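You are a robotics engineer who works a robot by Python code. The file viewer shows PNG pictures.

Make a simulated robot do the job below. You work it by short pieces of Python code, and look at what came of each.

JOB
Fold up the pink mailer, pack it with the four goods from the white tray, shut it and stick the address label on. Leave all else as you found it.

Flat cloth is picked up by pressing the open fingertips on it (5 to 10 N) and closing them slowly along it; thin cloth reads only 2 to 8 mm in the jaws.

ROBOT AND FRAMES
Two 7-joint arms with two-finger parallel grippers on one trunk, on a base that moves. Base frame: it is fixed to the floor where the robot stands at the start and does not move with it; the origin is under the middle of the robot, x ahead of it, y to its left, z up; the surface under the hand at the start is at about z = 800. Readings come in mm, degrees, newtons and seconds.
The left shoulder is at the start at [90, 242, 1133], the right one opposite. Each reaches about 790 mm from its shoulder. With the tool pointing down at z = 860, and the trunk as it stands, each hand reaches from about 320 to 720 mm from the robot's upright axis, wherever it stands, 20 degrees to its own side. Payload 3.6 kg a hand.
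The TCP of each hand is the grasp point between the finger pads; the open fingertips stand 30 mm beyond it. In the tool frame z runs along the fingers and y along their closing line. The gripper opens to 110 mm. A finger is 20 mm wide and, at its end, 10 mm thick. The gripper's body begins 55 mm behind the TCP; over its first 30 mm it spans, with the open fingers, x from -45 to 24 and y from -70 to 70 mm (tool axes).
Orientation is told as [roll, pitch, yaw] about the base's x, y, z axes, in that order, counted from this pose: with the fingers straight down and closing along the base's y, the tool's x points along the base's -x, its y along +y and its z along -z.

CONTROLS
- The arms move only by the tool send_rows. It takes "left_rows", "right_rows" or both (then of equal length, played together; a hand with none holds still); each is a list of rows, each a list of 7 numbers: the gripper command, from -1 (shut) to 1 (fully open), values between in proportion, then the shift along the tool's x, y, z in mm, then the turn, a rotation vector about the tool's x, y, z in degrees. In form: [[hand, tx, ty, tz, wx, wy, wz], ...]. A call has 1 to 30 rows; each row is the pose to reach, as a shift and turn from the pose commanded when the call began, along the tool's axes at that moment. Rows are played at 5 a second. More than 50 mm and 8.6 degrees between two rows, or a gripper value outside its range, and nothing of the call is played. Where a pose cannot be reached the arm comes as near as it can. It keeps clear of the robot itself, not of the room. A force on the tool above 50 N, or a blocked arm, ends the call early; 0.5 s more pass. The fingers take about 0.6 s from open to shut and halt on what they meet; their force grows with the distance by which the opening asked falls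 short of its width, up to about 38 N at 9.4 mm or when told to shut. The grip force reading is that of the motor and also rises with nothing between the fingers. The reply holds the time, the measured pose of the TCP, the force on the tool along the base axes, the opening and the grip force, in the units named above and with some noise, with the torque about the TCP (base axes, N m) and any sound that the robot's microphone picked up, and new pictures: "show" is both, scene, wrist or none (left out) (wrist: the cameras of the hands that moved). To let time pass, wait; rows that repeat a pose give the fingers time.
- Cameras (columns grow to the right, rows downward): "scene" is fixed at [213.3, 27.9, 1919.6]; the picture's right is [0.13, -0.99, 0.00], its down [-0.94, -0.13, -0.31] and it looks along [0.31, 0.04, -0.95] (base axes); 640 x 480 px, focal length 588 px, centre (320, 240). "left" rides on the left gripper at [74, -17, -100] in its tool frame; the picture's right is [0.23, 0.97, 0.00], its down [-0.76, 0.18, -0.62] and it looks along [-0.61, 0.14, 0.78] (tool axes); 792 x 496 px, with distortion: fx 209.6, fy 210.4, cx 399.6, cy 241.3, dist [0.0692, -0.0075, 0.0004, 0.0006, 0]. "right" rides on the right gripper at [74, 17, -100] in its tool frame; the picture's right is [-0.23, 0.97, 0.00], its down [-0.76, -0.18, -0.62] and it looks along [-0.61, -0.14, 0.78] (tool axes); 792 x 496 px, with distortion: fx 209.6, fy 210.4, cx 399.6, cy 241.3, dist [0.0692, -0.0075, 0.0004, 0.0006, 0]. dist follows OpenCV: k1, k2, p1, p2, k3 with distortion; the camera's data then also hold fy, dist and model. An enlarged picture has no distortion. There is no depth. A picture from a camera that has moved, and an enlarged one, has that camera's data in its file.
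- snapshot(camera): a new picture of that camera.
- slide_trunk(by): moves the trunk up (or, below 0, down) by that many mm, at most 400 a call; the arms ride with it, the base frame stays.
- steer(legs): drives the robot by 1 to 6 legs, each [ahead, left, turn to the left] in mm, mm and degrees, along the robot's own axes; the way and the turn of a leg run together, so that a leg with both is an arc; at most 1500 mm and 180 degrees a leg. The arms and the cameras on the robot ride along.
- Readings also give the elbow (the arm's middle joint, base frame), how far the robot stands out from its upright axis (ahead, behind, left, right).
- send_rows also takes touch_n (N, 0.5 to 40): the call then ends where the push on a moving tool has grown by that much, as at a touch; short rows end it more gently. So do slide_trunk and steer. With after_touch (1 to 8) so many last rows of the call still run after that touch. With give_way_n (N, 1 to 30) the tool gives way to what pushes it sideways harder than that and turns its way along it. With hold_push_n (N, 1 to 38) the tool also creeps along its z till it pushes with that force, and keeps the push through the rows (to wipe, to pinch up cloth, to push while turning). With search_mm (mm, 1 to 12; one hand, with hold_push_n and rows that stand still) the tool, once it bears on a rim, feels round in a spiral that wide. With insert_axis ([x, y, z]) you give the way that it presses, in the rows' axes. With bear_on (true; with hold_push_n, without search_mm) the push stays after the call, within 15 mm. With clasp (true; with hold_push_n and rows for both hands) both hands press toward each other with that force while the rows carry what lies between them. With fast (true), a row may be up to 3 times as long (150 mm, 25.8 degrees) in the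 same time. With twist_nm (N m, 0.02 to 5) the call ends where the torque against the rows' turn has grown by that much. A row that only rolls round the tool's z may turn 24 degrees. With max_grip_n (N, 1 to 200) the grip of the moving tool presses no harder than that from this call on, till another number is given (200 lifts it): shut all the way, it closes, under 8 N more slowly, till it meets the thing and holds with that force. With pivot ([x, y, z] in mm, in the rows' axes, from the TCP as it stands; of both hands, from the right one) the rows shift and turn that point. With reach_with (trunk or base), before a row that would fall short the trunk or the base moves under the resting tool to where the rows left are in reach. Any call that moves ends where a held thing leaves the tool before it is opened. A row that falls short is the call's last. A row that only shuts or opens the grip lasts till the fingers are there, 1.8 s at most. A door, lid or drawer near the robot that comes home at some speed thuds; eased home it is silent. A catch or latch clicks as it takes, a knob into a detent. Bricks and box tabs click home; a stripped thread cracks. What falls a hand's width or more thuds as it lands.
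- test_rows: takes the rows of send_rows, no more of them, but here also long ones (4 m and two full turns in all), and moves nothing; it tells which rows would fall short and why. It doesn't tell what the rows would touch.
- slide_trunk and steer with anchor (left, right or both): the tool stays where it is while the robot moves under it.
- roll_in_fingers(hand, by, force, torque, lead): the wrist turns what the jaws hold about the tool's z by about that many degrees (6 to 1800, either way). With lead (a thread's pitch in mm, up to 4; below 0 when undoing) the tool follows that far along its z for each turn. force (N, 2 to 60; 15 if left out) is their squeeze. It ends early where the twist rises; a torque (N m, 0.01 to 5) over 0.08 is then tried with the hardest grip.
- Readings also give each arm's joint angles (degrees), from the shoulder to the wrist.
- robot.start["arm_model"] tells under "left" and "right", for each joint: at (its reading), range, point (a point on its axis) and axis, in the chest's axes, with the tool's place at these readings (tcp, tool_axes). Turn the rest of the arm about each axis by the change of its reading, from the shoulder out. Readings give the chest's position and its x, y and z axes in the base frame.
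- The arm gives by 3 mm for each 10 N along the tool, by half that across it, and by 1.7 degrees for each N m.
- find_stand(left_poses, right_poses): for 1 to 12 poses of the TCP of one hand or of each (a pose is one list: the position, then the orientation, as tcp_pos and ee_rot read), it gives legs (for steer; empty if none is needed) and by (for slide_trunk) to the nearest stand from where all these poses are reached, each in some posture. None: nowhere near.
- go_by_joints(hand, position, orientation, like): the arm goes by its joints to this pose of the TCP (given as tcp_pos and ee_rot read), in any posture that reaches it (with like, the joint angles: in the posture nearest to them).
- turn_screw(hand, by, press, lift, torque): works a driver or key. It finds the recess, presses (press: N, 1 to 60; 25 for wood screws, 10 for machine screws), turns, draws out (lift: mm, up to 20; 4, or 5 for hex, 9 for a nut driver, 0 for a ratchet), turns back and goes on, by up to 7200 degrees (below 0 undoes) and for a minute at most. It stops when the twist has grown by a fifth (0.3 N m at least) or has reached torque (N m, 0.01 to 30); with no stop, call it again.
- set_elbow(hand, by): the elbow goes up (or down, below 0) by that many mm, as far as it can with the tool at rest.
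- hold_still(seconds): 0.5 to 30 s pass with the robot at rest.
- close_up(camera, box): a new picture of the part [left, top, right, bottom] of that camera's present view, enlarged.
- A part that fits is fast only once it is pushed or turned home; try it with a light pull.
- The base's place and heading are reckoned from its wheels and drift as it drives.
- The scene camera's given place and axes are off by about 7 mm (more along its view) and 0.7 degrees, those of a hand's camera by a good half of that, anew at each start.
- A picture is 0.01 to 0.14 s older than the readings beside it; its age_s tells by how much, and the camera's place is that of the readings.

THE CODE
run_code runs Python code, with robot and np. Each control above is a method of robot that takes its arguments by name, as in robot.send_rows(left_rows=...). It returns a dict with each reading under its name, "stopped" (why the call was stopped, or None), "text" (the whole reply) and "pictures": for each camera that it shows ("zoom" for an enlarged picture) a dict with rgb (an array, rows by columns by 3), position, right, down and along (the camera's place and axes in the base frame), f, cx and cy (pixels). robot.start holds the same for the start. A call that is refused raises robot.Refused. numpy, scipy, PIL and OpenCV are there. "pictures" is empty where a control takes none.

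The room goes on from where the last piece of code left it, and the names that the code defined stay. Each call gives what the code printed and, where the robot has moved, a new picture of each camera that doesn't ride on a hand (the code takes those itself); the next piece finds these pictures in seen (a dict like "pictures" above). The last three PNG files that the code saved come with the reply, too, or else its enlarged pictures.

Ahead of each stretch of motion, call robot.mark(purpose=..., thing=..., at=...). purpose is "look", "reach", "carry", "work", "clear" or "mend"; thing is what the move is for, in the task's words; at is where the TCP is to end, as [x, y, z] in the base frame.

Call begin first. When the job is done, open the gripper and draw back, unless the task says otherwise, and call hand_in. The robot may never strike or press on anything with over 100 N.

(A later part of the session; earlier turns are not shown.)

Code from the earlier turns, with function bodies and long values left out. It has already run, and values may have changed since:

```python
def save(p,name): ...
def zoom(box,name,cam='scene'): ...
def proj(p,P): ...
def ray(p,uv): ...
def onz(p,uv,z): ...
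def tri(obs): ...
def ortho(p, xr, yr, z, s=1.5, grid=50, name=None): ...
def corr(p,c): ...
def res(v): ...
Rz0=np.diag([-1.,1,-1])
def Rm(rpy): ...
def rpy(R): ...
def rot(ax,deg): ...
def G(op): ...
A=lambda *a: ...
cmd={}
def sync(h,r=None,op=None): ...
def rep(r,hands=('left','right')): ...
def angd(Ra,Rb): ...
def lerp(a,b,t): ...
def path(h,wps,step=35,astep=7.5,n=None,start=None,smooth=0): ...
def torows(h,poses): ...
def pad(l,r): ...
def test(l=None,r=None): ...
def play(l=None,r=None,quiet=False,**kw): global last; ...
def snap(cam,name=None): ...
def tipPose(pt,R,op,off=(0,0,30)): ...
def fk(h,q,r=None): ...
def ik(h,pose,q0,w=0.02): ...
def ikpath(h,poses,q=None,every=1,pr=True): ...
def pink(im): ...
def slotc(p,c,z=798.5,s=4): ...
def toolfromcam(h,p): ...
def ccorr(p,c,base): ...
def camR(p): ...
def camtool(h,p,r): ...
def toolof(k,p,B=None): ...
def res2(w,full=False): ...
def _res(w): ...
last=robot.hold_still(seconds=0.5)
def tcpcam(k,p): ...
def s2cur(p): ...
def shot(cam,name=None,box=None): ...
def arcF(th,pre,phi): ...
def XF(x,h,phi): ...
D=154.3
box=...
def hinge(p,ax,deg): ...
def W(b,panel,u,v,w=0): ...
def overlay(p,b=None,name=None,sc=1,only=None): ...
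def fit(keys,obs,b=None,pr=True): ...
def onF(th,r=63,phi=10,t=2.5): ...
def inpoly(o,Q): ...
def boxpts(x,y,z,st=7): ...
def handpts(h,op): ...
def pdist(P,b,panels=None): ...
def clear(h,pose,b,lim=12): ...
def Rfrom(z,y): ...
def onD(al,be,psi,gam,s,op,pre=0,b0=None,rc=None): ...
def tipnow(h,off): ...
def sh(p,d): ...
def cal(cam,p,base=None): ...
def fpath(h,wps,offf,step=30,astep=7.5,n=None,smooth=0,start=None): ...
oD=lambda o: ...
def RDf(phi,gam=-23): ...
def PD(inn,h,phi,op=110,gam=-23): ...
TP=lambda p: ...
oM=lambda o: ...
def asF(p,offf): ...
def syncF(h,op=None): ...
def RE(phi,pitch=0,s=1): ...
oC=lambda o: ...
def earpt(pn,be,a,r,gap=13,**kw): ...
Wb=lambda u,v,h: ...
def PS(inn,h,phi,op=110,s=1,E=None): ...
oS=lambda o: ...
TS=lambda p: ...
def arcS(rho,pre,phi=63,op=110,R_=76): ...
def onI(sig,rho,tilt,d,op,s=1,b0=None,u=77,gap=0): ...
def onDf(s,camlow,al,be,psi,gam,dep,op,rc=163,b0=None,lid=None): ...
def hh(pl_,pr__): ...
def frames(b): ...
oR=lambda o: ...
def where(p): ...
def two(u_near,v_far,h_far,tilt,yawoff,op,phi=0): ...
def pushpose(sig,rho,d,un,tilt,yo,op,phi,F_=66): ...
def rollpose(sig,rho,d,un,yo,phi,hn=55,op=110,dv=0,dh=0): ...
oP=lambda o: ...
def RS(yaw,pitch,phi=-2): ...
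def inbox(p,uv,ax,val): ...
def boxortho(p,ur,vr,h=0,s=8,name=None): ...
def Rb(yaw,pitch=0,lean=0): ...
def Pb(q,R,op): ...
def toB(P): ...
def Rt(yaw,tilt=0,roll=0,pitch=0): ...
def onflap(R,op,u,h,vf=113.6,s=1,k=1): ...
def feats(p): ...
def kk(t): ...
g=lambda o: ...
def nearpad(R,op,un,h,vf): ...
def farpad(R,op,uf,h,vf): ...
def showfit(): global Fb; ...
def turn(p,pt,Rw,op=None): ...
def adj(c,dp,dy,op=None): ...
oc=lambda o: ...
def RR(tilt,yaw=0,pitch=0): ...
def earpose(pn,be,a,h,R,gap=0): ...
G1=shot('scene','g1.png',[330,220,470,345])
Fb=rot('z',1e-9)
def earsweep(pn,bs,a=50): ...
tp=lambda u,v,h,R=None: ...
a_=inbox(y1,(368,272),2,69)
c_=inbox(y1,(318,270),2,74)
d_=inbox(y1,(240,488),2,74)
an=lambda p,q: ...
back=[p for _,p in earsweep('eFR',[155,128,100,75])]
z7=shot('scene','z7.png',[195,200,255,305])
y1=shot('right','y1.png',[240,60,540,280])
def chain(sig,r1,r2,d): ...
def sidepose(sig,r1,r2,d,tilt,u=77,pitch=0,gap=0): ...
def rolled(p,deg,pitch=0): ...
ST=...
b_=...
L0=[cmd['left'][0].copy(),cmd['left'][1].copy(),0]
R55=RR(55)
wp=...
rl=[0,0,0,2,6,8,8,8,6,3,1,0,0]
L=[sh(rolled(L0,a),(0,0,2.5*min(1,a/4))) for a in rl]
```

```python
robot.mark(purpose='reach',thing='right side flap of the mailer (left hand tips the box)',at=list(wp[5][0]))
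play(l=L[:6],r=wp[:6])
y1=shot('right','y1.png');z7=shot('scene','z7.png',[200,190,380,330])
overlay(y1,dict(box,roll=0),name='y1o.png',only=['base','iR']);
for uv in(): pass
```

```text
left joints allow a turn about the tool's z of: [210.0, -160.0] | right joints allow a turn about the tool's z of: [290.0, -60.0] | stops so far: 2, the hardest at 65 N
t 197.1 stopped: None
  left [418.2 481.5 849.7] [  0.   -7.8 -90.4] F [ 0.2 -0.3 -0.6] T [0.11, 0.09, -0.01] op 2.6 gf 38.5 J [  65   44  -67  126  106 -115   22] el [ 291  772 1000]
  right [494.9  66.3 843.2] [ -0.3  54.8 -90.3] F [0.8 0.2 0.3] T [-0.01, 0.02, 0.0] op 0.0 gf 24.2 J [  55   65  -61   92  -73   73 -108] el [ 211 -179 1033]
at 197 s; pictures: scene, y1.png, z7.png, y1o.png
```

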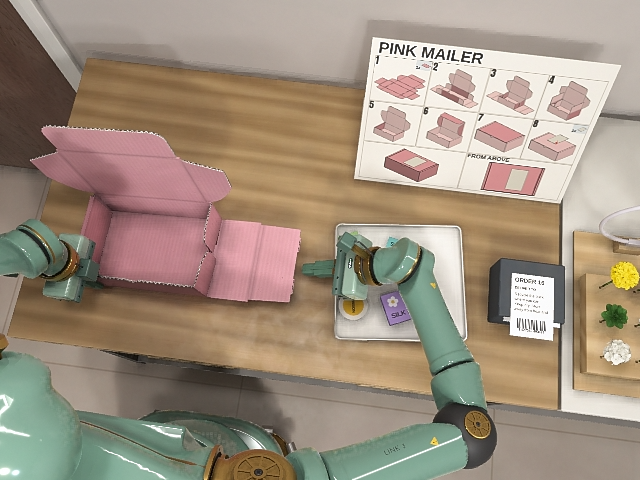

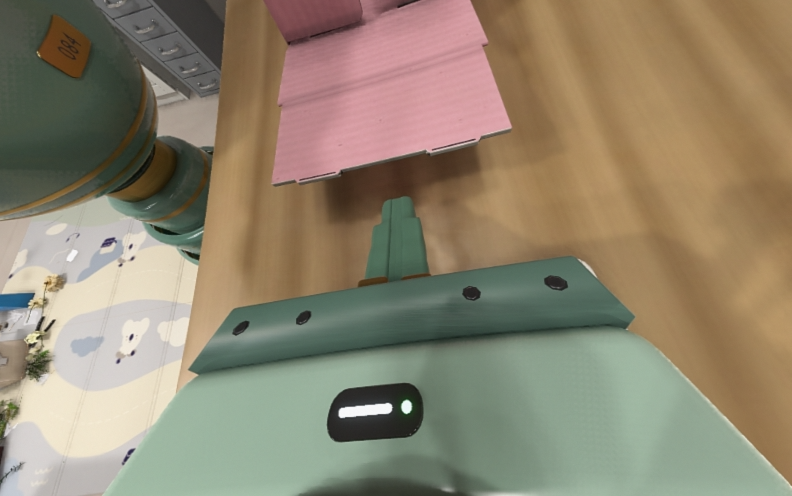

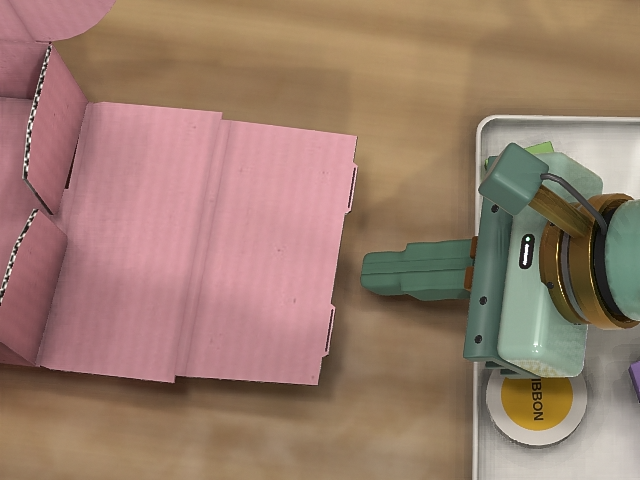

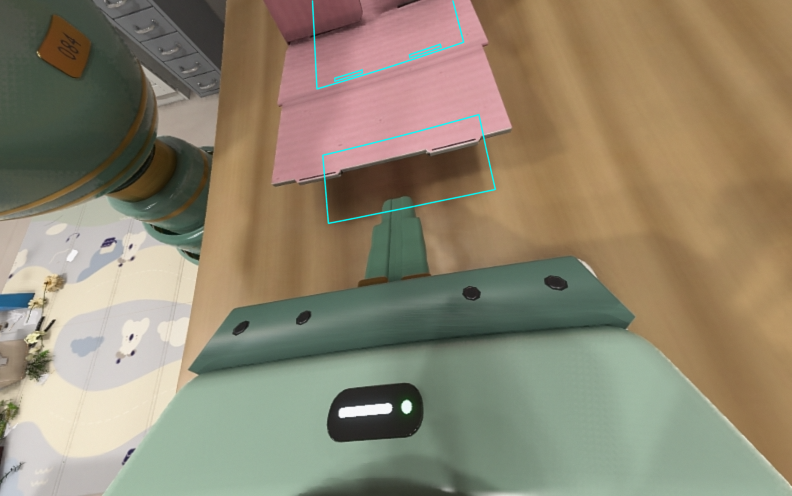

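```python
e1=toB(tri([(y1,(511,129)),(z7,(357,136))])[0]);e2=toB(tri([(y1,(273,182)),(z7,(318,384))])[0]);print(e1,e2)
assert min(e1[2],e2[2])>42
robot.mark(purpose='work',thing='right side wall of the mailer',at=list(wp[-1][0]))
play(l=L[6:],r=wp[6:])
y1=shot('right','y1.png');z7=shot('scene','z7.png',[170,180,320,320]);y2=shot('left','y2.png')
```

```text
[ 144.8 -272.5   57.9] [   4.5 -272.6   61.9]
left joints allow a turn about the tool's z of: [220.0, -150.0] | right joints allow a turn about the tool's z of: [250.0, -90.0] | stops so far: 2, the hardest at 65 N
t 198.9 stopped: None
  left [419.8 474.3 848.1] [  0.2   0.1 -90.2] F [-1.3  2.1  4.5] T [0.17, -0.07, 0.15] op 2.6 gf 37.7 J [  71   39  -74  124  109 -122   31] el [ 320  750 1009]
  right [495.  168.1 924.1] [  0.2  53.6 -89.9] F [-0.1 -0.3 -0.6] T [-0.02, 0.03, -0.01] op 0.0 gf 24.2 J [ 67  60 -63 108 -82  66 -77] el [ 246 -167 1045]
at 199 s; pictures: scene, y1.png, z7.png, y2.png
```

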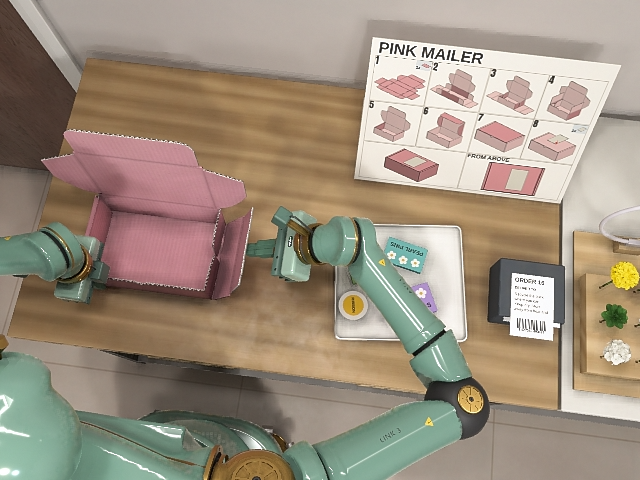

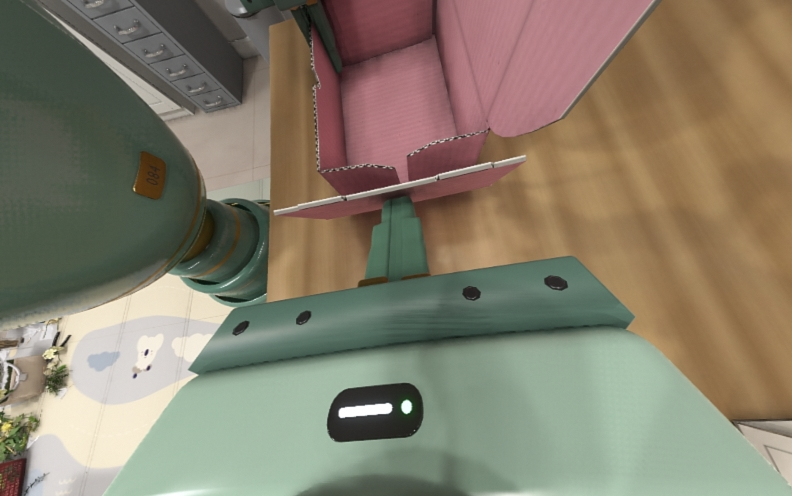

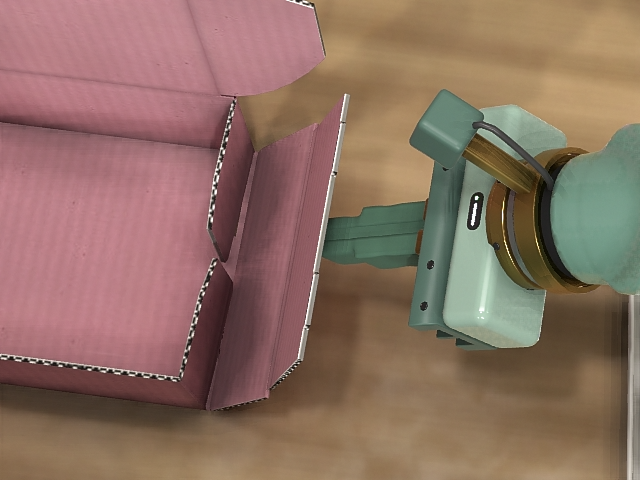

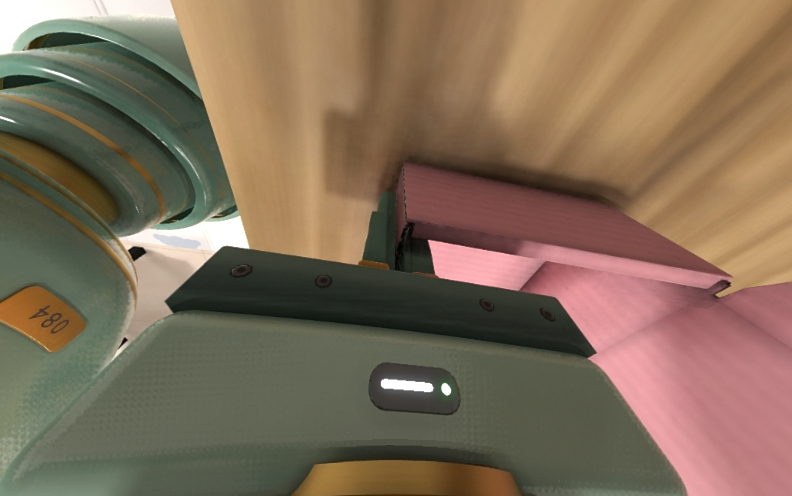

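```python
ST=[(66,8,8,44,53),(78,9,9,40,50),(88,12,10,36,46),(90,32,14,35,41),(90,55,15,35,35),(90,78,16,36,28),(90,88,27,38,21),(90,88,42,41,15)]
Rr=[sidepose(*s_,u=np.interp(i,[0,7],[77,85]),pitch=-np.interp(i,[2,7],[0,10])) for i,s_ in enumerate(ST)]
Rr=path('right',Rr,step=22)
robot.mark(purpose='work',thing='right side wall of the mailer (roll the inner flap over)',at=list(Rr[-1][0]))
play(r=Rr)
y1=shot('right','y1.png');z7=shot('scene','z7.png',[150,180,300,320])
```

```text
right joints allow a turn about the tool's z of: [230.0, -150.0] | stops so far: 2, the hardest at 65 N
t 201.2 stopped: None
  left [420.  474.7 847.9] [  0.3   0.2 -89.9] F [0.3 3.5 4.3] T [0.02, -0.12, 0.3] op 2.6 gf 38.0 J [  71   39  -74  124  109 -122   32] el [ 317  751 1008]
  right [497.5 298.1 883. ] [ 10.5  14.5 -87.5] F [-1.2  1.5  3.3] T [0.05, -0.02, 0.0] op 0.0 gf 24.3 J [  92   28  -91  111 -134   85  -32] el [ 376  -32 1091]
at 201 s; pictures: scene, y1.png, z7.png
```

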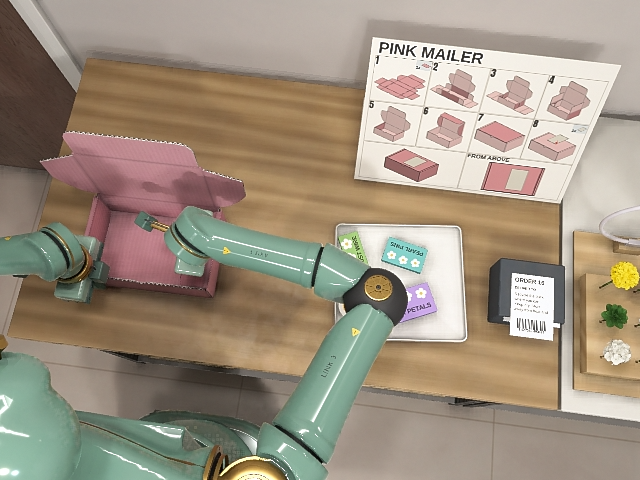

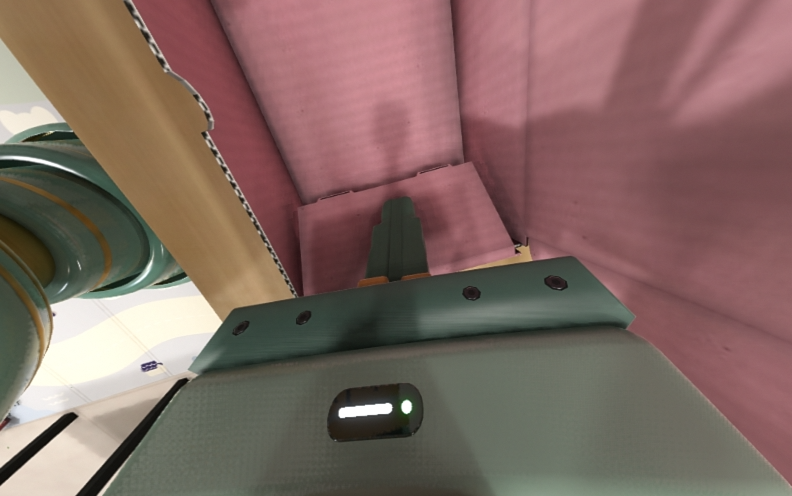

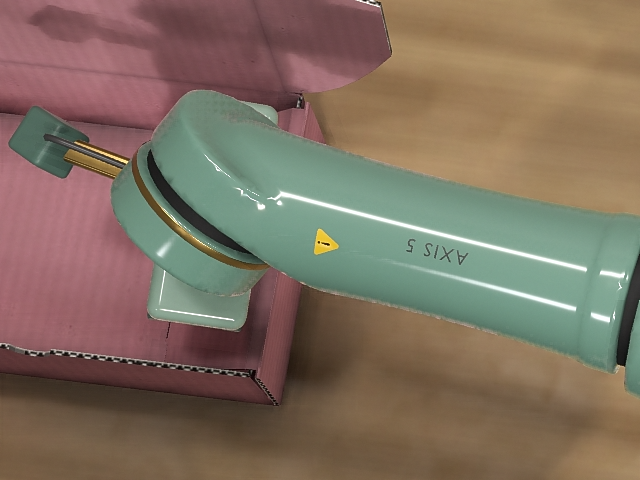

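```python
z8=shot('scene','z8.png',[185,268,225,302]);z9=shot('scene','z9.png',[205,198,240,228]);y2=shot('right','y2.png',[480,210,560,280])
```

```text
at 201 s; pictures: z8.png, z9.png, y2.png
```

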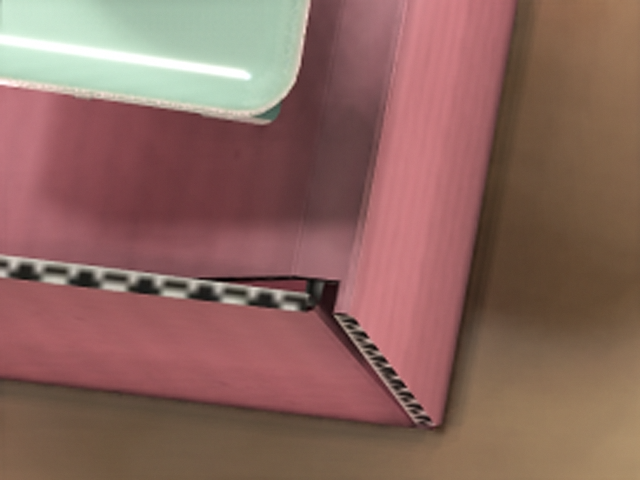

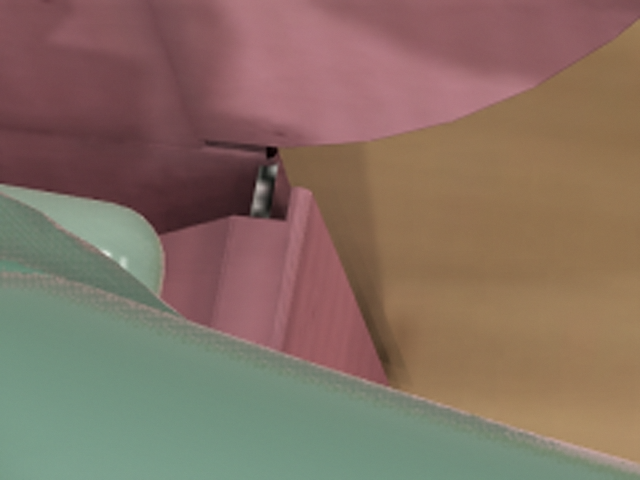

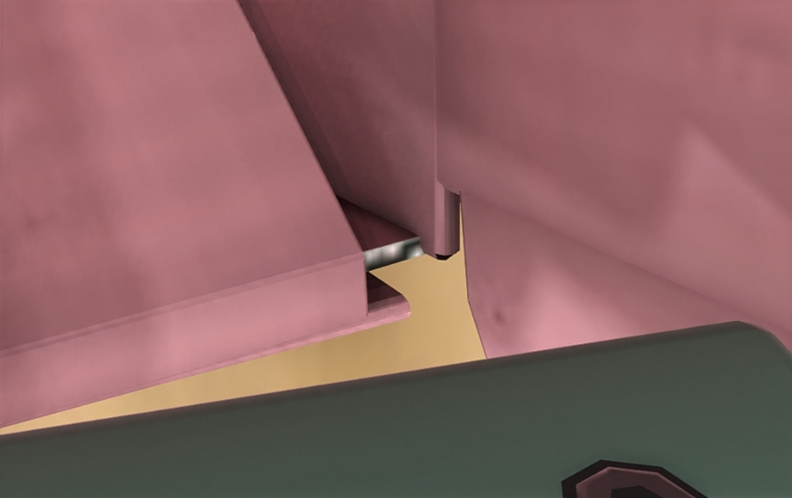

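```python
ft=inbox(z8,(441,427),2,-1.35);print('foot',ft,'top',inbox(z8,(343,316),2,75.1),inbox(z9,(312,192),2,75.1))
box['y']+=ft[1]+122.3;box['x']+=0;print(box['y'])
ST=[((90,87,54,44,10),70,-4),((90,85,67,48,6),54,3),((90,81,80,53,3),40,10),((90,76,93,57,0.5),29,15),((90,72,104,59,-1),24,17),((90,72,108,59,-1.5),24,17)]
Rr=[sidepose(*s_,u=u,pitch=pt) for s_,u,pt in ST]
Rr=path('right',Rr,step=14)
for p in Rr:
    g=lambda o:toB(p[0]+p[1]@A(*o));print('tip',g((-10,0,31)),'rail',g((-20,58,-55)),clear('right',p,dict(box,sR=90,rR=75,iR=105),6),hh(cmd['left'],p))
ikpath('right',Rr,every=3);
```

```text
foot [   4.4 -121.3   -1.3] top [   2.9 -122.    75.1] [ 159.2 -121.    75.1]
380.1
tip [ 70.9 -86.1  41.6] rail [ 122.5 -111.3  128.6]  53
tip [ 56.  -90.6  34. ] rail [ 117.1 -110.3  116.1]  47
tip [ 42.  -95.7  27.6] rail [ 112.6 -110.9  102.8]  46
tip [  28.6 -103.5   21.9] rail [ 107.1 -114.1   89.7]  47
tip [  24.1 -114.    14.3] rail [ 104.8 -121.7   79.8] body/sR 3, body/rR -0, body/iR 1, f+/eFR 5, f+/rR 1, f+/iR -1, f-/eFR 5, f-/rR 1, f-/iR -1 53
0 [  93   24  -93  102 -127   89  -38] err 0.0 el [ 384  -10 1088] 
3 [  93   18  -97   90 -115  102  -51] err 0.0 el [ 393   23 1088] 
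4 [  93   18  -99   89 -114  104  -53] err 0.0 el [ 393   23 1086]
at 201 s; pictures: none, as the robot has not moved
```

```python
box.update(x=421.0,yaw=0.9,sR=90,rR=85,iR=95);Fb=rot('z',box['yaw']);box['y']+=inbox(z8,(441,427),2,-1.35)[1]+122.3
print(inbox(z8,(441,427),2,-1.35),inbox(z8,(343,316),2,75.1),inbox(z9,(312,192),2,75.1))
Rr=[sidepose(*s_,u=u,pitch=pt) for s_,u,pt in ST];Rr[-1]=sh(Rr[-1],Fb@A(0,-1.5,0))
Rr=fpath('right',Rr,lambda o:A(0,0,31),step=11);print(len(Rr),toB(Rr[-1][0]+Rr[-1][1]@A(-10,0,31)))
robot.mark(purpose='work',thing='right side wall of the mailer (tabs into slots)',at=list(Rr[-1][0]))
play(r=Rr+[Rr[-1]]*2)
y1=shot('right','y1.png');y2=shot('right','y2.png',[330,130,500,260]);z8=shot('scene','z8.png',[170,200,260,310])
```

```text
[  -0.  -122.3   -1.3] [  -1.6 -123.    75.1] [ 154.8 -124.4   75.1]
8 [  33.1 -114.7   43.9]
right joints allow a turn about the tool's z of: [250.0, -120.0] | stops so far: 2, the hardest at 65 N
t 203.3 stopped: None
  left [416.9 471.2 846.4] [ -0.1   0.1 -91.2] F [-0.4 -8.1  4.2] T [0.76, 0.12, -0.28] op 2.6 gf 37.5 J [  71   39  -75  124  109 -122   31] el [ 318  747 1010]
  right [463.5 280.7 875.9] [-16.8  -1.1 -88.8] F [-0.2  8.6  2. ] T [0.23, 0.03, -0.05] op 0.0 gf 23.7 J [  98   19  -98   94 -112  105  -50] el [ 394   19 1111]
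   left_mean force [-1.26, -6.59, 4.21]
   right_mean force [0.23, 7.95, 2.06]
at 203 s; pictures: scene, y1.png, y2.png, z8.png
```

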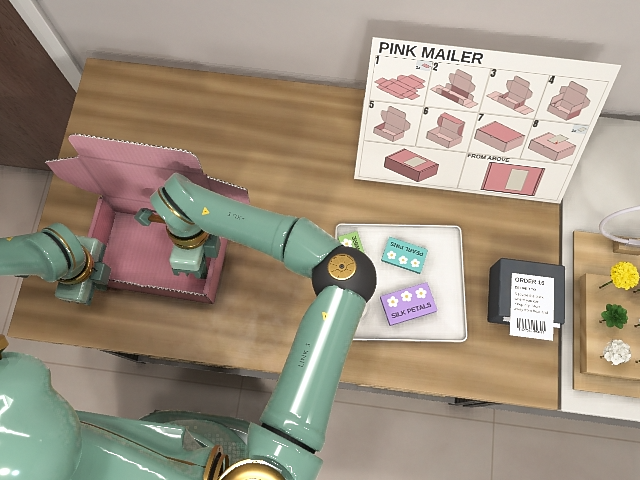

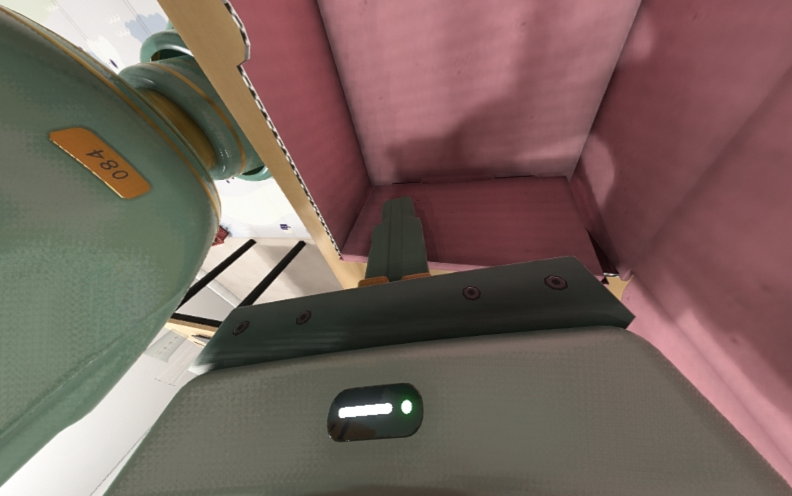

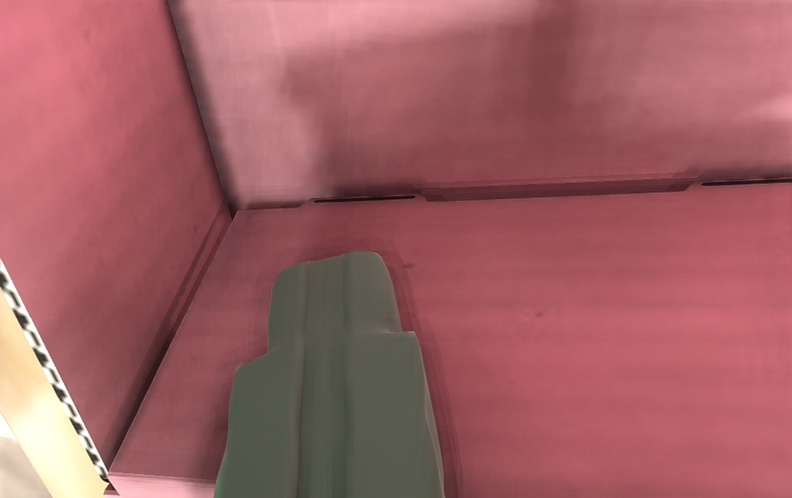

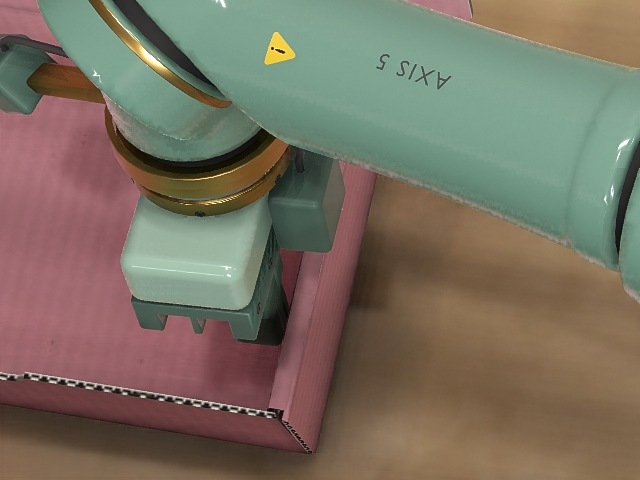

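```python
obs=[(y1,(321,20),'base',(1.3,0),(1.3,100)),(y1,(369,178),'base',(1.3,0),(1.3,100)),(y1,(637,10),'base',(D-1.3,0),(D-1.3,100)),(y1,(573,172),'base',(D-1.3,0),(D-1.3,100)),
(z8,(313,455),'base',-1,-122.3,-1.35),(z8,(378,185),'base',(0,-122.3,-1.35),(100,-122.3,-1.35)),(z8,(10,408),'base',(-1.3,0,-1.35),(-1.3,100,-1.35))]
fit(['x','y','yaw'],obs);Fb=rot('z',box['yaw'])
sync('right',op=0);c=cmd['right'];g=lambda o:toB(c[0]+c[1]@A(*o));print('tip',g((-10,0,31)),g((-10,0,-10)))
print('tab',inbox(y2,(312,198),2,0),inbox(y2,(418,192),2,0),'edge',inbox(y2,(237,210),2,3),inbox(y1,(566,177),2,3))
print('top',inbox(z8,(288,419),2,75.1),'ridge',inbox(z8,(284,411),0,3),inbox(z8,(270,408),0,3))
y3=shot('left','y3.png')
```

```text
{'x': 412.9, 'y': 377.1, 'yaw': -1.7} max res 2.8
tip [  45.  -105.9   45.7] [  56.8 -104.6   85. ]
tab [ 21.6 -99.7   0. ] [ 47.2 -99.3   0. ] edge [   3.  -100.5    3. ] [ 149.1 -101.     3. ]
top [   2.1 -123.8   75.1] ridge [   3.  -124.1   86.7] [   3.  -118.5   88.2]
at 203 s; pictures: y3.png
```

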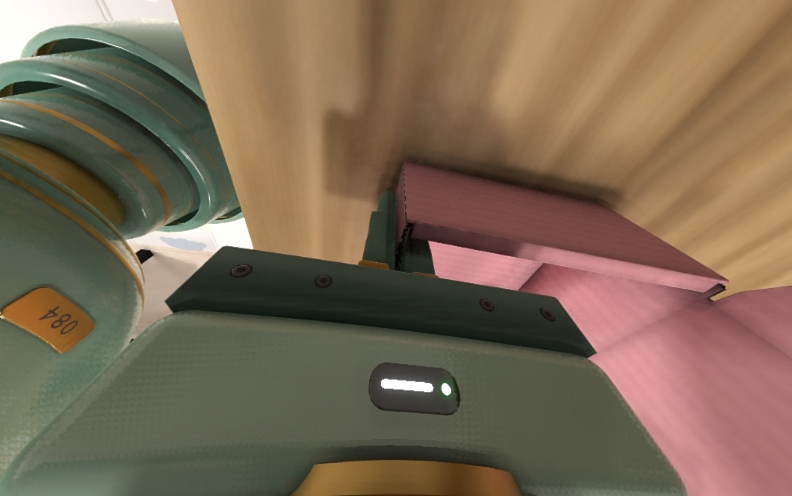

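```python
oe=lambda o:A(-10,0,31);Rf=RR(-1.5,0,17)
wp=[[Wb(33,-108,30),Rf,0],[Wb(24,-110,19),Rf,0],[Wb(22,-113.5,17.5),Rf,0],[Wb(22,-116,17.5),Rf,0]]
Rr=fpath('right',wp[:2],oe,step=10);Rr+=fpath('right',wp[2:],oe,n=3,start=Rr[-1])
robot.mark(purpose='work',thing='right side wall of the mailer (tabs into slots)',at=list(Rr[-1][0]))
play(r=Rr+[Rr[-1]]*2)
y1=shot('right','y1.png');y2=shot('right','y2.png',[340,150,600,300]);z8=shot('scene','z8.png',[170,200,260,310])
```

```text
right joints allow a turn about the tool's z of: [240.0, -120.0] | stops so far: 2, the hardest at 65 N
t 205.2 stopped: None
  left [416.2 469.9 847.7] [  0.1   0.1 -91.3] F [ -0.9 -14.7   5.1] T [0.19, 0.03, -0.48] op 2.6 gf 37.5 J [  71   38  -75  124  109 -123   31] el [ 320  746 1010]
  right [440.  271.8 847. ] [-17.2  -1.4 -91.1] F [ 0.9 16.8  1.6] T [0.24, 0.01, -0.08] op 0.0 gf 24.1 J [  94   21  -98   98 -115  102  -44] el [ 388    5 1093]
   left_mean force [-0.98, -15.06, 3.89]
   right_mean force [1.13, 16.43, 0.88]
at 205 s; pictures: scene, y1.png, y2.png, z8.png
```

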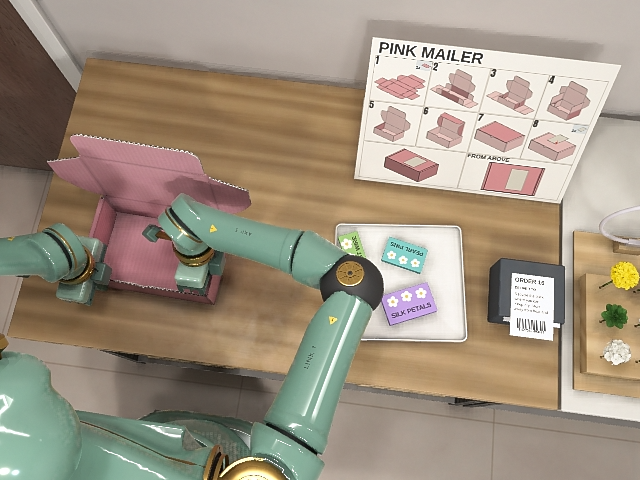

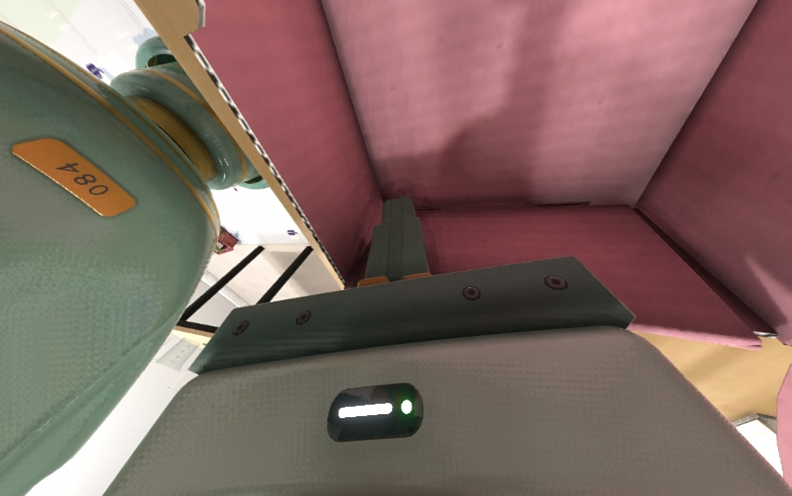

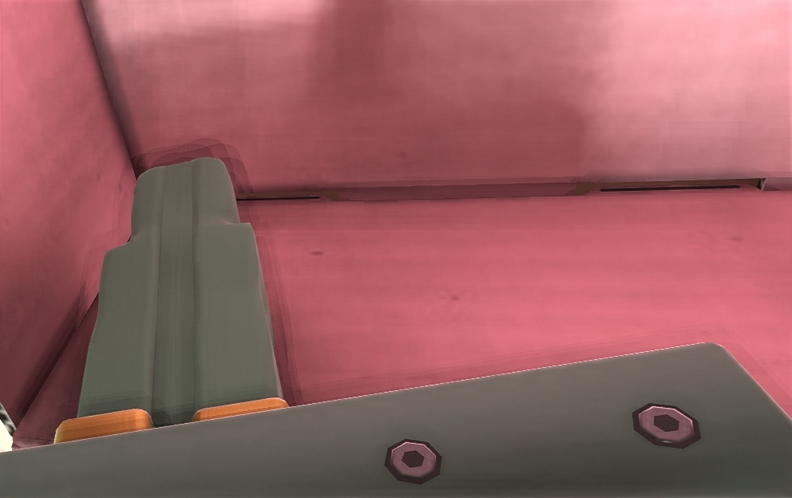

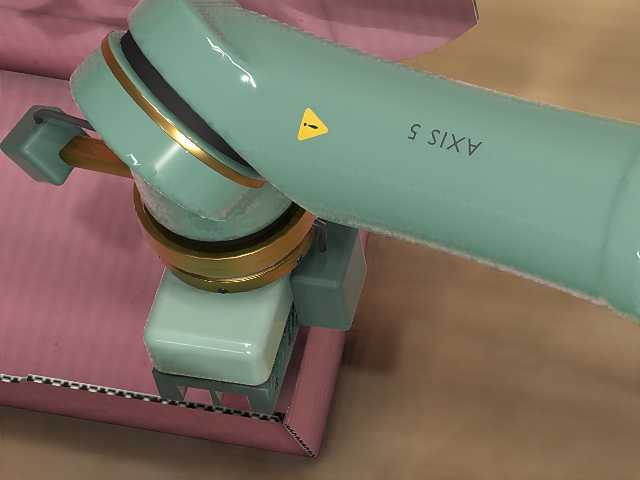

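```python
y2=shot('right','y2.png',[520,185,610,225])
c=cmd['right'];pv=c[0]+c[1]@A(-15,58,-55);print(toB(pv))
a=sh(c,Fb@A(0,3,-3));e=sh(turn(a,pv,rot(Fb[:,1],2.2)),Fb@A(0,0,-9))
play(r=[a]+[lerp(a,e,k/4) for k in(1,2,3,4,4,4)])
y3=shot('right','y3.png',[520,185,610,225]);y1=shot('right','y1.png')
```

```text
[ 102.6 -118.7   82.9]
right joints allow a turn about the tool's z of: [250.0, -120.0] | heard: click, click | stops so far: 2, the hardest at 65 N
t 206.7 stopped: None
  left [416.2 469.9 847.6] [  0.1   0.1 -91.3] F [  0.5 -11.7   3. ] T [0.17, 0.03, -0.49] op 2.6 gf 38.2 J [  71   38  -75  124  109 -123   31] el [ 320  746 1010]
  right [440.7 273.7 841.3] [-18.1  -1.8 -91. ] F [ 0.   6.2 11.9] T [-0.05, -0.76, -0.07] op 0.0 gf 23.6 J [  93   21  -99   97 -114  102  -45] el [ 392    6 1087]
   left_mean force [-0.09, -12.0, 3.28]
   right_mean force [1.32, 7.07, 12.06]
at 207 s; pictures: scene, y2.png, y3.png, y1.png
```

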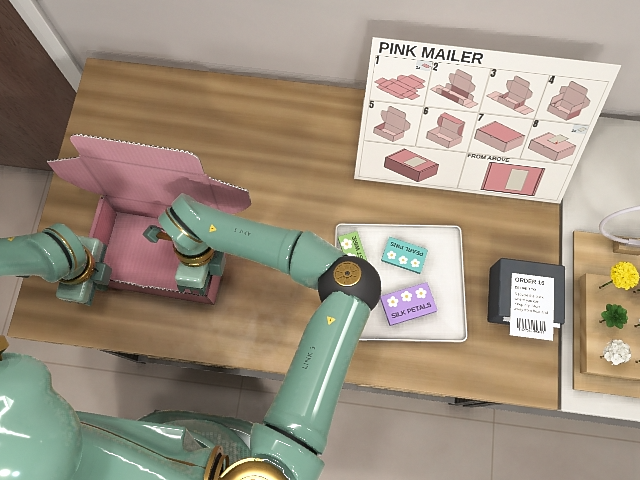

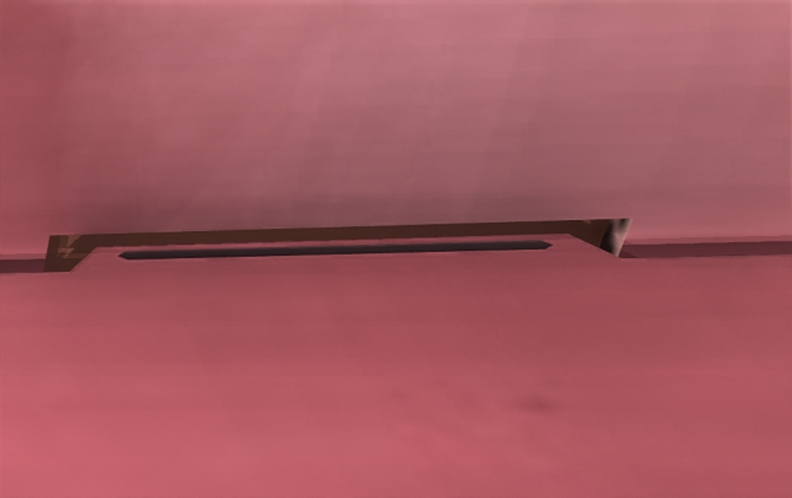

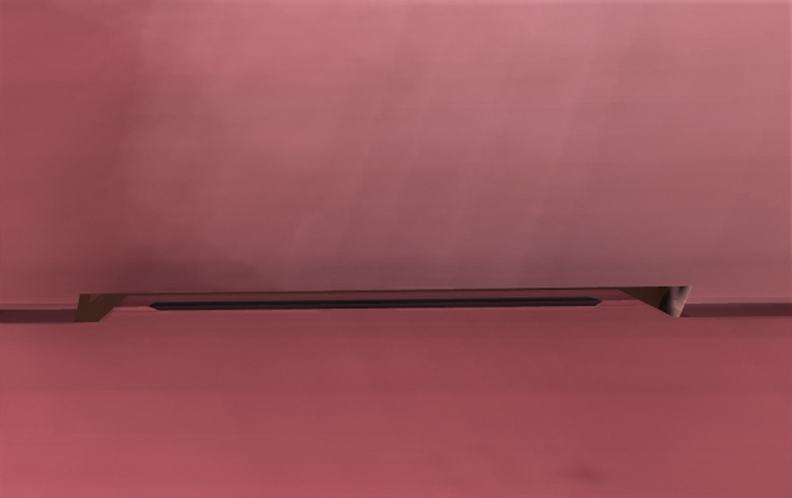

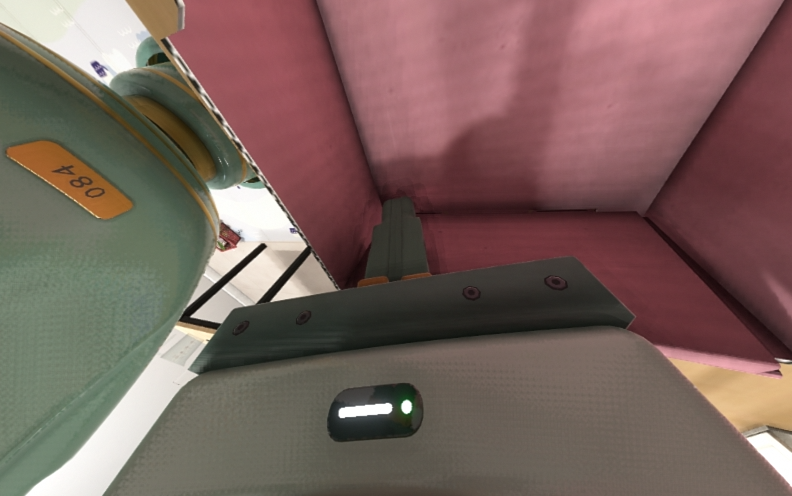

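```python
c=cmd['right'];e=sh(turn(c,pv,rot(Fb[:,1],1.2)),Fb@A(0,2,-6))
play(r=[lerp(c,e,.5),e,e],quiet=True);print(last['right_ft_force'])
y2=shot('right','y2.png',[520,185,610,225])
p=np.array(last['right_tcp_pos'])
up=[[p+A(0,6,5),Rf,0],[p+A(8,20,35),RR(0,0,13),0]]
robot.mark(purpose='clear',thing='right side wall of the mailer',at=list(up[-1][0]))
play(r=[lerp(e,up[0],.6),up[0],up[1]])
y3=shot('right','y3.png',[380,140,640,260]);G2=shot('scene','g2.png',[330,220,470,345])
```

```text
right joints allow a turn about the tool's z of: [250.0, -120.0] | stops so far: 2, the hardest at 65 N
[-0.2, 0.5, 22.3]
right joints allow a turn about the tool's z of: [240.0, -130.0] | stops so far: 2, the hardest at 65 N
t 208.6 stopped: None
  left [418.1 472.8 845.3] [  0.    0.1 -90.4] F [-2.   1.6  4.5] T [0.28, 0.1, 0.07] op 2.6 gf 38.3 J [  71   39  -75  124  109 -123   32] el [ 317  751 1009]
  right [448.3 291.6 872.3] [-13.   -0.6 -91.5] F [-0.2 -0.6 -0.3] T [-0.03, -0.02, 0.01] op 0.0 gf 24.1 J [  97   19  -97   99 -116  102  -41] el [ 393   17 1107]
at 209 s; pictures: scene, y2.png, y3.png, g2.png
```

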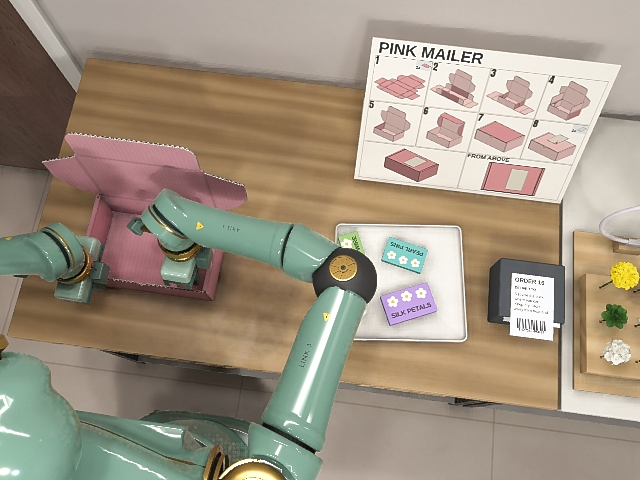

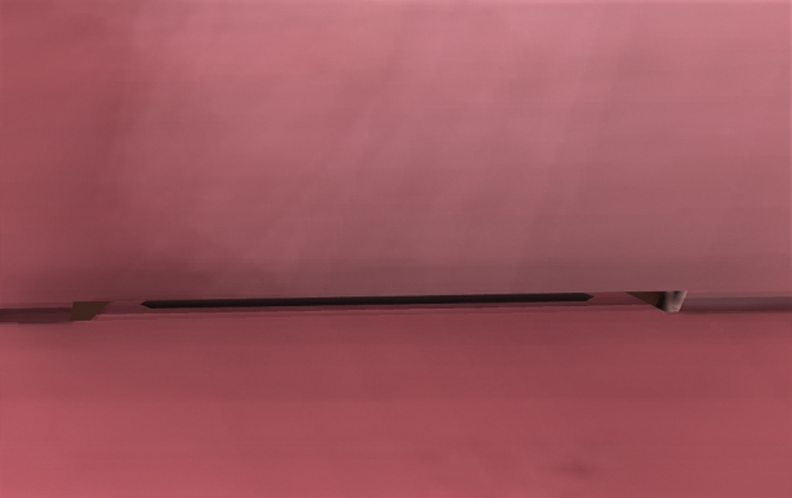

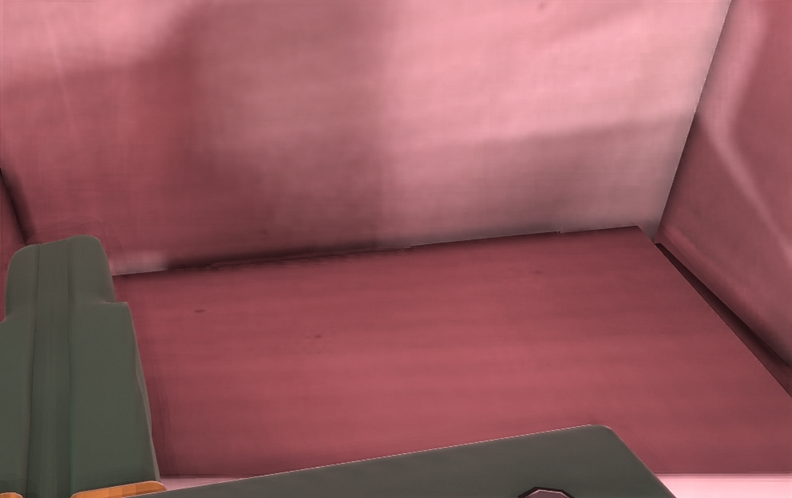

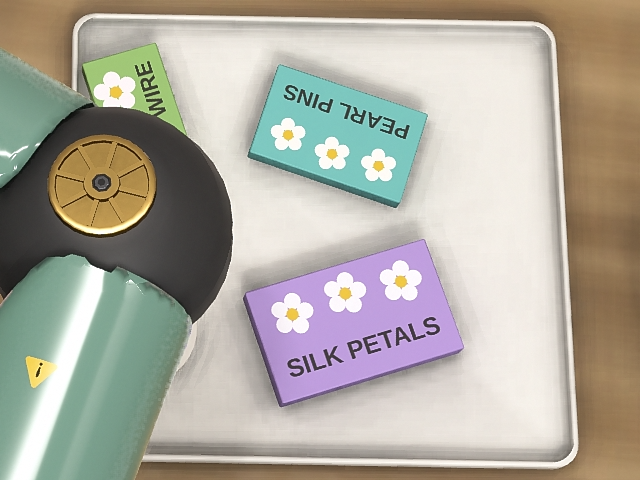

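```python
GC={'petals':[(247,291),(424,239),(464,349),(283,402)],'pins':[(280,65),(428,114),(399,202),(249,151)],'wire':[(84,59),(156,43),(215,223),(141,245)]}
for n,t,b_ in(('petals',(283,402),(279,407)),('petals',(247,291),(244,297)),('pins',(399,202),(397,208)),('pins',(249,151),(248,158)),('wire',(215,223),(215,230)),('wire',(141,245),(139,250))):
    B_=onz(G1,b_,801);z=min(np.arange(805,840,.5),key=lambda z:np.linalg.norm((onz(G1,t,z)-B_)[:2]));print(n,z)
def rect(P):
    P=np.array(P);c=P.mean(0);e1=(P[1]-P[0]+P[2]-P[3])/2;e2=(P[3]-P[0]+P[2]-P[1])/2
    if np.linalg.norm(e1)<np.linalg.norm(e2): e1,e2=e2,e1
    a=(np.degrees(np.arctan2(e1[1],e1[0]))+np.degrees(np.arctan2(e2[1],e2[0]))*0)%180;a2=(np.degrees(np.arctan2(e2[1],e2[0]))+90)%180
    return np.round(c,1),round(np.linalg.norm(e1),1),round(np.linalg.norm(e2),1),round(a,1),round(a2,1)
for n,P in GC.items(): print(n,rect([onz(G1,uv,816) for uv in P]))
for uv in((75,30),(72,250),(70,430),(553,40),(576,440),(300,17),(350,465)): print(uv,onz(G1,uv,812))
print([onz(G1,uv,816) for uv in((197,329),(143,272))])
```

```text
petals 816.5
petals 815.5
pins 811.5
pins 813.5
wire 814.0
wire 812.5
petals (array([ 460.4, -115.8,  816. ]), np.float64(93.7), np.float64(57.9), np.float64(114.1), np.float64(114.1))
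pins (array([555.5, -99.2, 816. ]), np.float64(79.2), np.float64(49.2), np.float64(78.2), np.float64(77.2))
wire (array([537.9,  -3.9, 816. ]), np.float64(100.4), np.float64(38.6), np.float64(23.7), np.float64(22.8))
(75, 30) [593.4  40.7 812. ]
(72, 250) [477.6  27.5 812. ]
(70, 430) [387.9  17.1 812. ]
(553, 40) [ 621.4 -204.9  812. ]
(576, 440) [ 416.4 -229.   812. ]
(300, 17) [616.3 -74.  812. ]
(350, 465) [ 389.3 -120.4  812. ]
[array([445.3, -38.8, 816. ]), array([470.2,  -9. , 816. ])]
at 209 s; pictures: none, as the robot has not moved
```

```python
box.update(x=418.5,y=378.5,yaw=0.0,B=86,lid=0,tuck=0,sR=90,rR=90,iR=90,eFR=90,eBR=90,dL=3,dR=0);Fb=rot('z',1e-9)
def RL(tilt,yaw=0,pitch=0): return Fb@rot('z',yaw+1e-9)@rot('y',pitch+1e-9)@rot('x',-tilt+1e-9)@rot('z',-90)@Rz0
def lidframe(psi,B=90):
    b_=np.radians(B);o=A(D+75.3*np.cos(b_),0,-1.35+75.3*np.sin(b_));p_=np.radians(psi)
    return o,A(-np.cos(p_),0,np.sin(p_)),A(-np.sin(p_),0,-np.cos(p_))
def tuckpose(psi,T,B=90,s0=45,vt=85,op=0,yaw=0):
    o,e,m=lidframe(psi,B);t=np.cos(np.radians(T))*e+np.sin(np.radians(T))*m
    R=Fb@rot('y',psi-90-T+1e-9)@rot('z',yaw+1e-9)@rot('x',-90)@rot('z',-90)@Rz0
    return tipPose(Wb(*(o+150*e+s0*t+A(0,vt,0))),R,op,(0,0,31))
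lw=tipPose(Wb(150,215,170),RL(70),0,(0,0,31))
seq=path('left',[Pb((0,95,130),Rb(-90,0,0),30),lw],step=60,astep=20)
seq+=[tipPose(Wb(u,v,170),RL(70,yw),0,(0,0,31)) for u,v,yw in((182,162,0),(110,130,0),(115,75,15),(150,55,28),(110,130,5))]
seq+=[tuckpose(94,0,86,vt=130),tuckpose(94,0,86)]+[tuckpose(p_,T) for p_,T in((90,25),(85,50),(70,70),(55,85),(40,98),(28,102),(20,102))]
ikpath('left',seq);print(toB(seq[-1][0]),clear('left',seq[-1],dict(box,B=90,lid=70,tuck=102,dL=92,dR=90),10))
```

```text
0 [  79   38  -74  121  119 -125   32] err 0.0 el [ 336  746 1041] 
1 [  81   42  -69  121  125 -123   28] err 0.0 el [ 329  763 1058] 
2 [  70   50  -52  115  125 -112    4] err 0.0 el [ 287  798 1035] 
3 [  61   52  -40  103  132 -104  -16] err 0.0 el [ 263  810 1018] 
4 [  58   50  -32   87  144 -106  -31] err 0.0 el [ 262  803 1004] 
5 [  60   44  -28   66  159 -115  -40] err 0.0 el [ 283  783 1000] 
6 [  65   36  -30   61  152 -111  -40] err 0.0 el [ 315  748 1000] 
7 [ 50  43 -25  89 147 -97 -36] err 0.0 el [258 781 967] 
8 [ 42  40 -21 106 120 -75 -24] err 0.0 el [238 767 935] 
9 [ 41  34 -22 110  98 -67 -11] err 0.0 el [244 743 918] 
10 [ 44  41 -17  94 140 -96 -31] err 0.0 el [245 773 946] 
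11 [  61   31  -17   69  158 -106  -30] err 0.0 el [317 727 979] 
12 [ 60  27 -18  73 151 -99 -30] err 0.0 el [321 707 968] 
13 [  51   24   -8   85  147 -102  -51] err 0.0 el [297 699 933] 
14 [  44   19    1   93  144 -109  -74] err 0.0 el [274 677 902] 
15 [  34   11   10  103  144 -120 -101] err 0.0 el [234 641 863] 
16 [  27    4   17  106  148 -133 -127] err 0.0 el [203 605 843] 
17 [  24   -2   22  105  153 -147 -151] err 0.0 el [185 574 835] 
18 [  22   -5   25  102  157 -156 -165] err 0.0 el [176 559 833] 
19 [  22   -6   27   99  159 -161 -173] err 0.0 el [172 554 832] LIMIT [7]
[  7.1 116.   80.7] f+/F -1, f+/tuck 0, f+/eFL -1, f+/sL -0, f+/rL -1, f+/iL -1, f-/F 5, f-/tuck 0, f-/eFL -1, f-/sL -0, f-/rL -1, f-/iL -1, f-/dL -1
at 209 s; pictures: none, as the robot has not moved
```

```python
seq[-1]=tuckpose(23,102)
t=robot.test_rows(left_rows=torows('left',seq));print(t['text'])
```

```text
every row is in reach
at 209 s; pictures: scene
```

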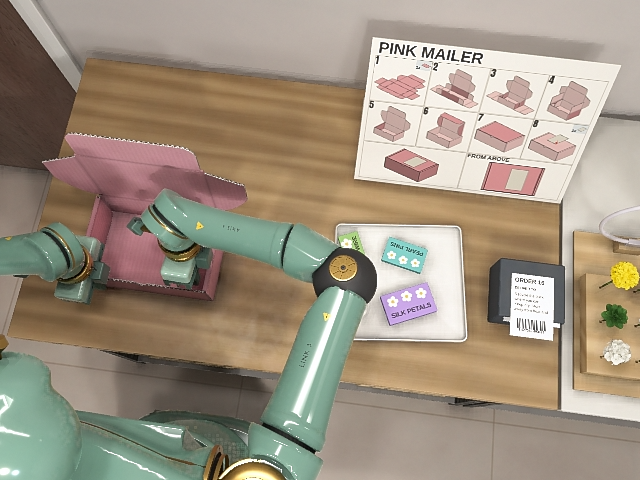

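```python
def RV(yaw): return rot('z',yaw+1e-9)@Rz0
c=cmd['left'];L=[[c[0]+A(0,0,2),c[1],26],[c[0]+A(0,0,8),c[1],26]]
L+=path('left',[[c[0]+A(0,4,78),Fb@Rb(-90,0,-6),26],tipPose(Wb(60,165,150),RL(38),0,(0,0,31)),lw],step=35,start=L[-1],smooth=1)
Rr=path('right',[[A(452,275,930),RV(-88),20],[A(456,120,935),RV(-78),70],[A(460.4,-95,915),RV(-67),78],[A(460.4,-115.8,885),RV(-66),78]],step=46,smooth=2)
for p in L[:8]: print(toB(p[0]),clear('left',p,box,8))
for p in Rr[:4]: print(toB(p[0]),clear('right',p,box,10))
robot.mark(purpose='reach',thing='SILK PETALS box',at=[460,-116,836])
play(l=L,r=Rr)
y1=shot('right','y1.png');z3=shot('scene','z3.png',[70,170,250,320])
```

```text
[ 2.2 93.4 45.5] f+/iL 6, f-/F 8
[ 2.2 93.4 51.5] f+/iL 6, f-/F 8
[ 2.2 95.3 85. ] f+/rL 8, f+/iL 5
[  5.2 101.2 113.5] f+/rL 5, f+/iL 5
[ 14.3 115.5 131.8] 
[ 27.  134.5 144.2] 
[ 39.9 154.  156.1] 
[ 53.7 172.8 166.8] 
[ 32.4 -98.  101. ] f+/eFR 10, f+/rR 5, f+/iR 2, f-/eFR 9, f-/rR 5, f-/iR 2
[  33.6 -121.1  120.2] f+/rR 10, f-/rR 10
[  34.8 -156.2  129.4] 
[  36.  -198.9  132.1] 
left joints allow a turn about the tool's z of: [170.0, -220.0] | right joints allow a turn about the tool's z of: [290.0, -50.0] | stops so far: 2, the hardest at 65 N
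t 212.3 stopped: None
  left [567.2 623.5 981.9] [ -0.3 -69.9 -90.3] F [-0.3 -0.7 -0.3] T [0.03, -0.02, -0.01] op 0.0 gf 27.8 J [  58   50  -30   74  161 -109  -42] el [ 261  806 1008]
  right [ 461.2 -117.3  885.2] [ -0.2  -0.7 -66. ] F [-1.1  0.3  0. ] T [-0.01, 0.02, 0.02] op 78.1 gf 0.1 J [ 110   81 -110  106 -121   94 -116] el [ 169 -214 1138]
at 212 s; pictures: scene, y1.png, z3.png
```

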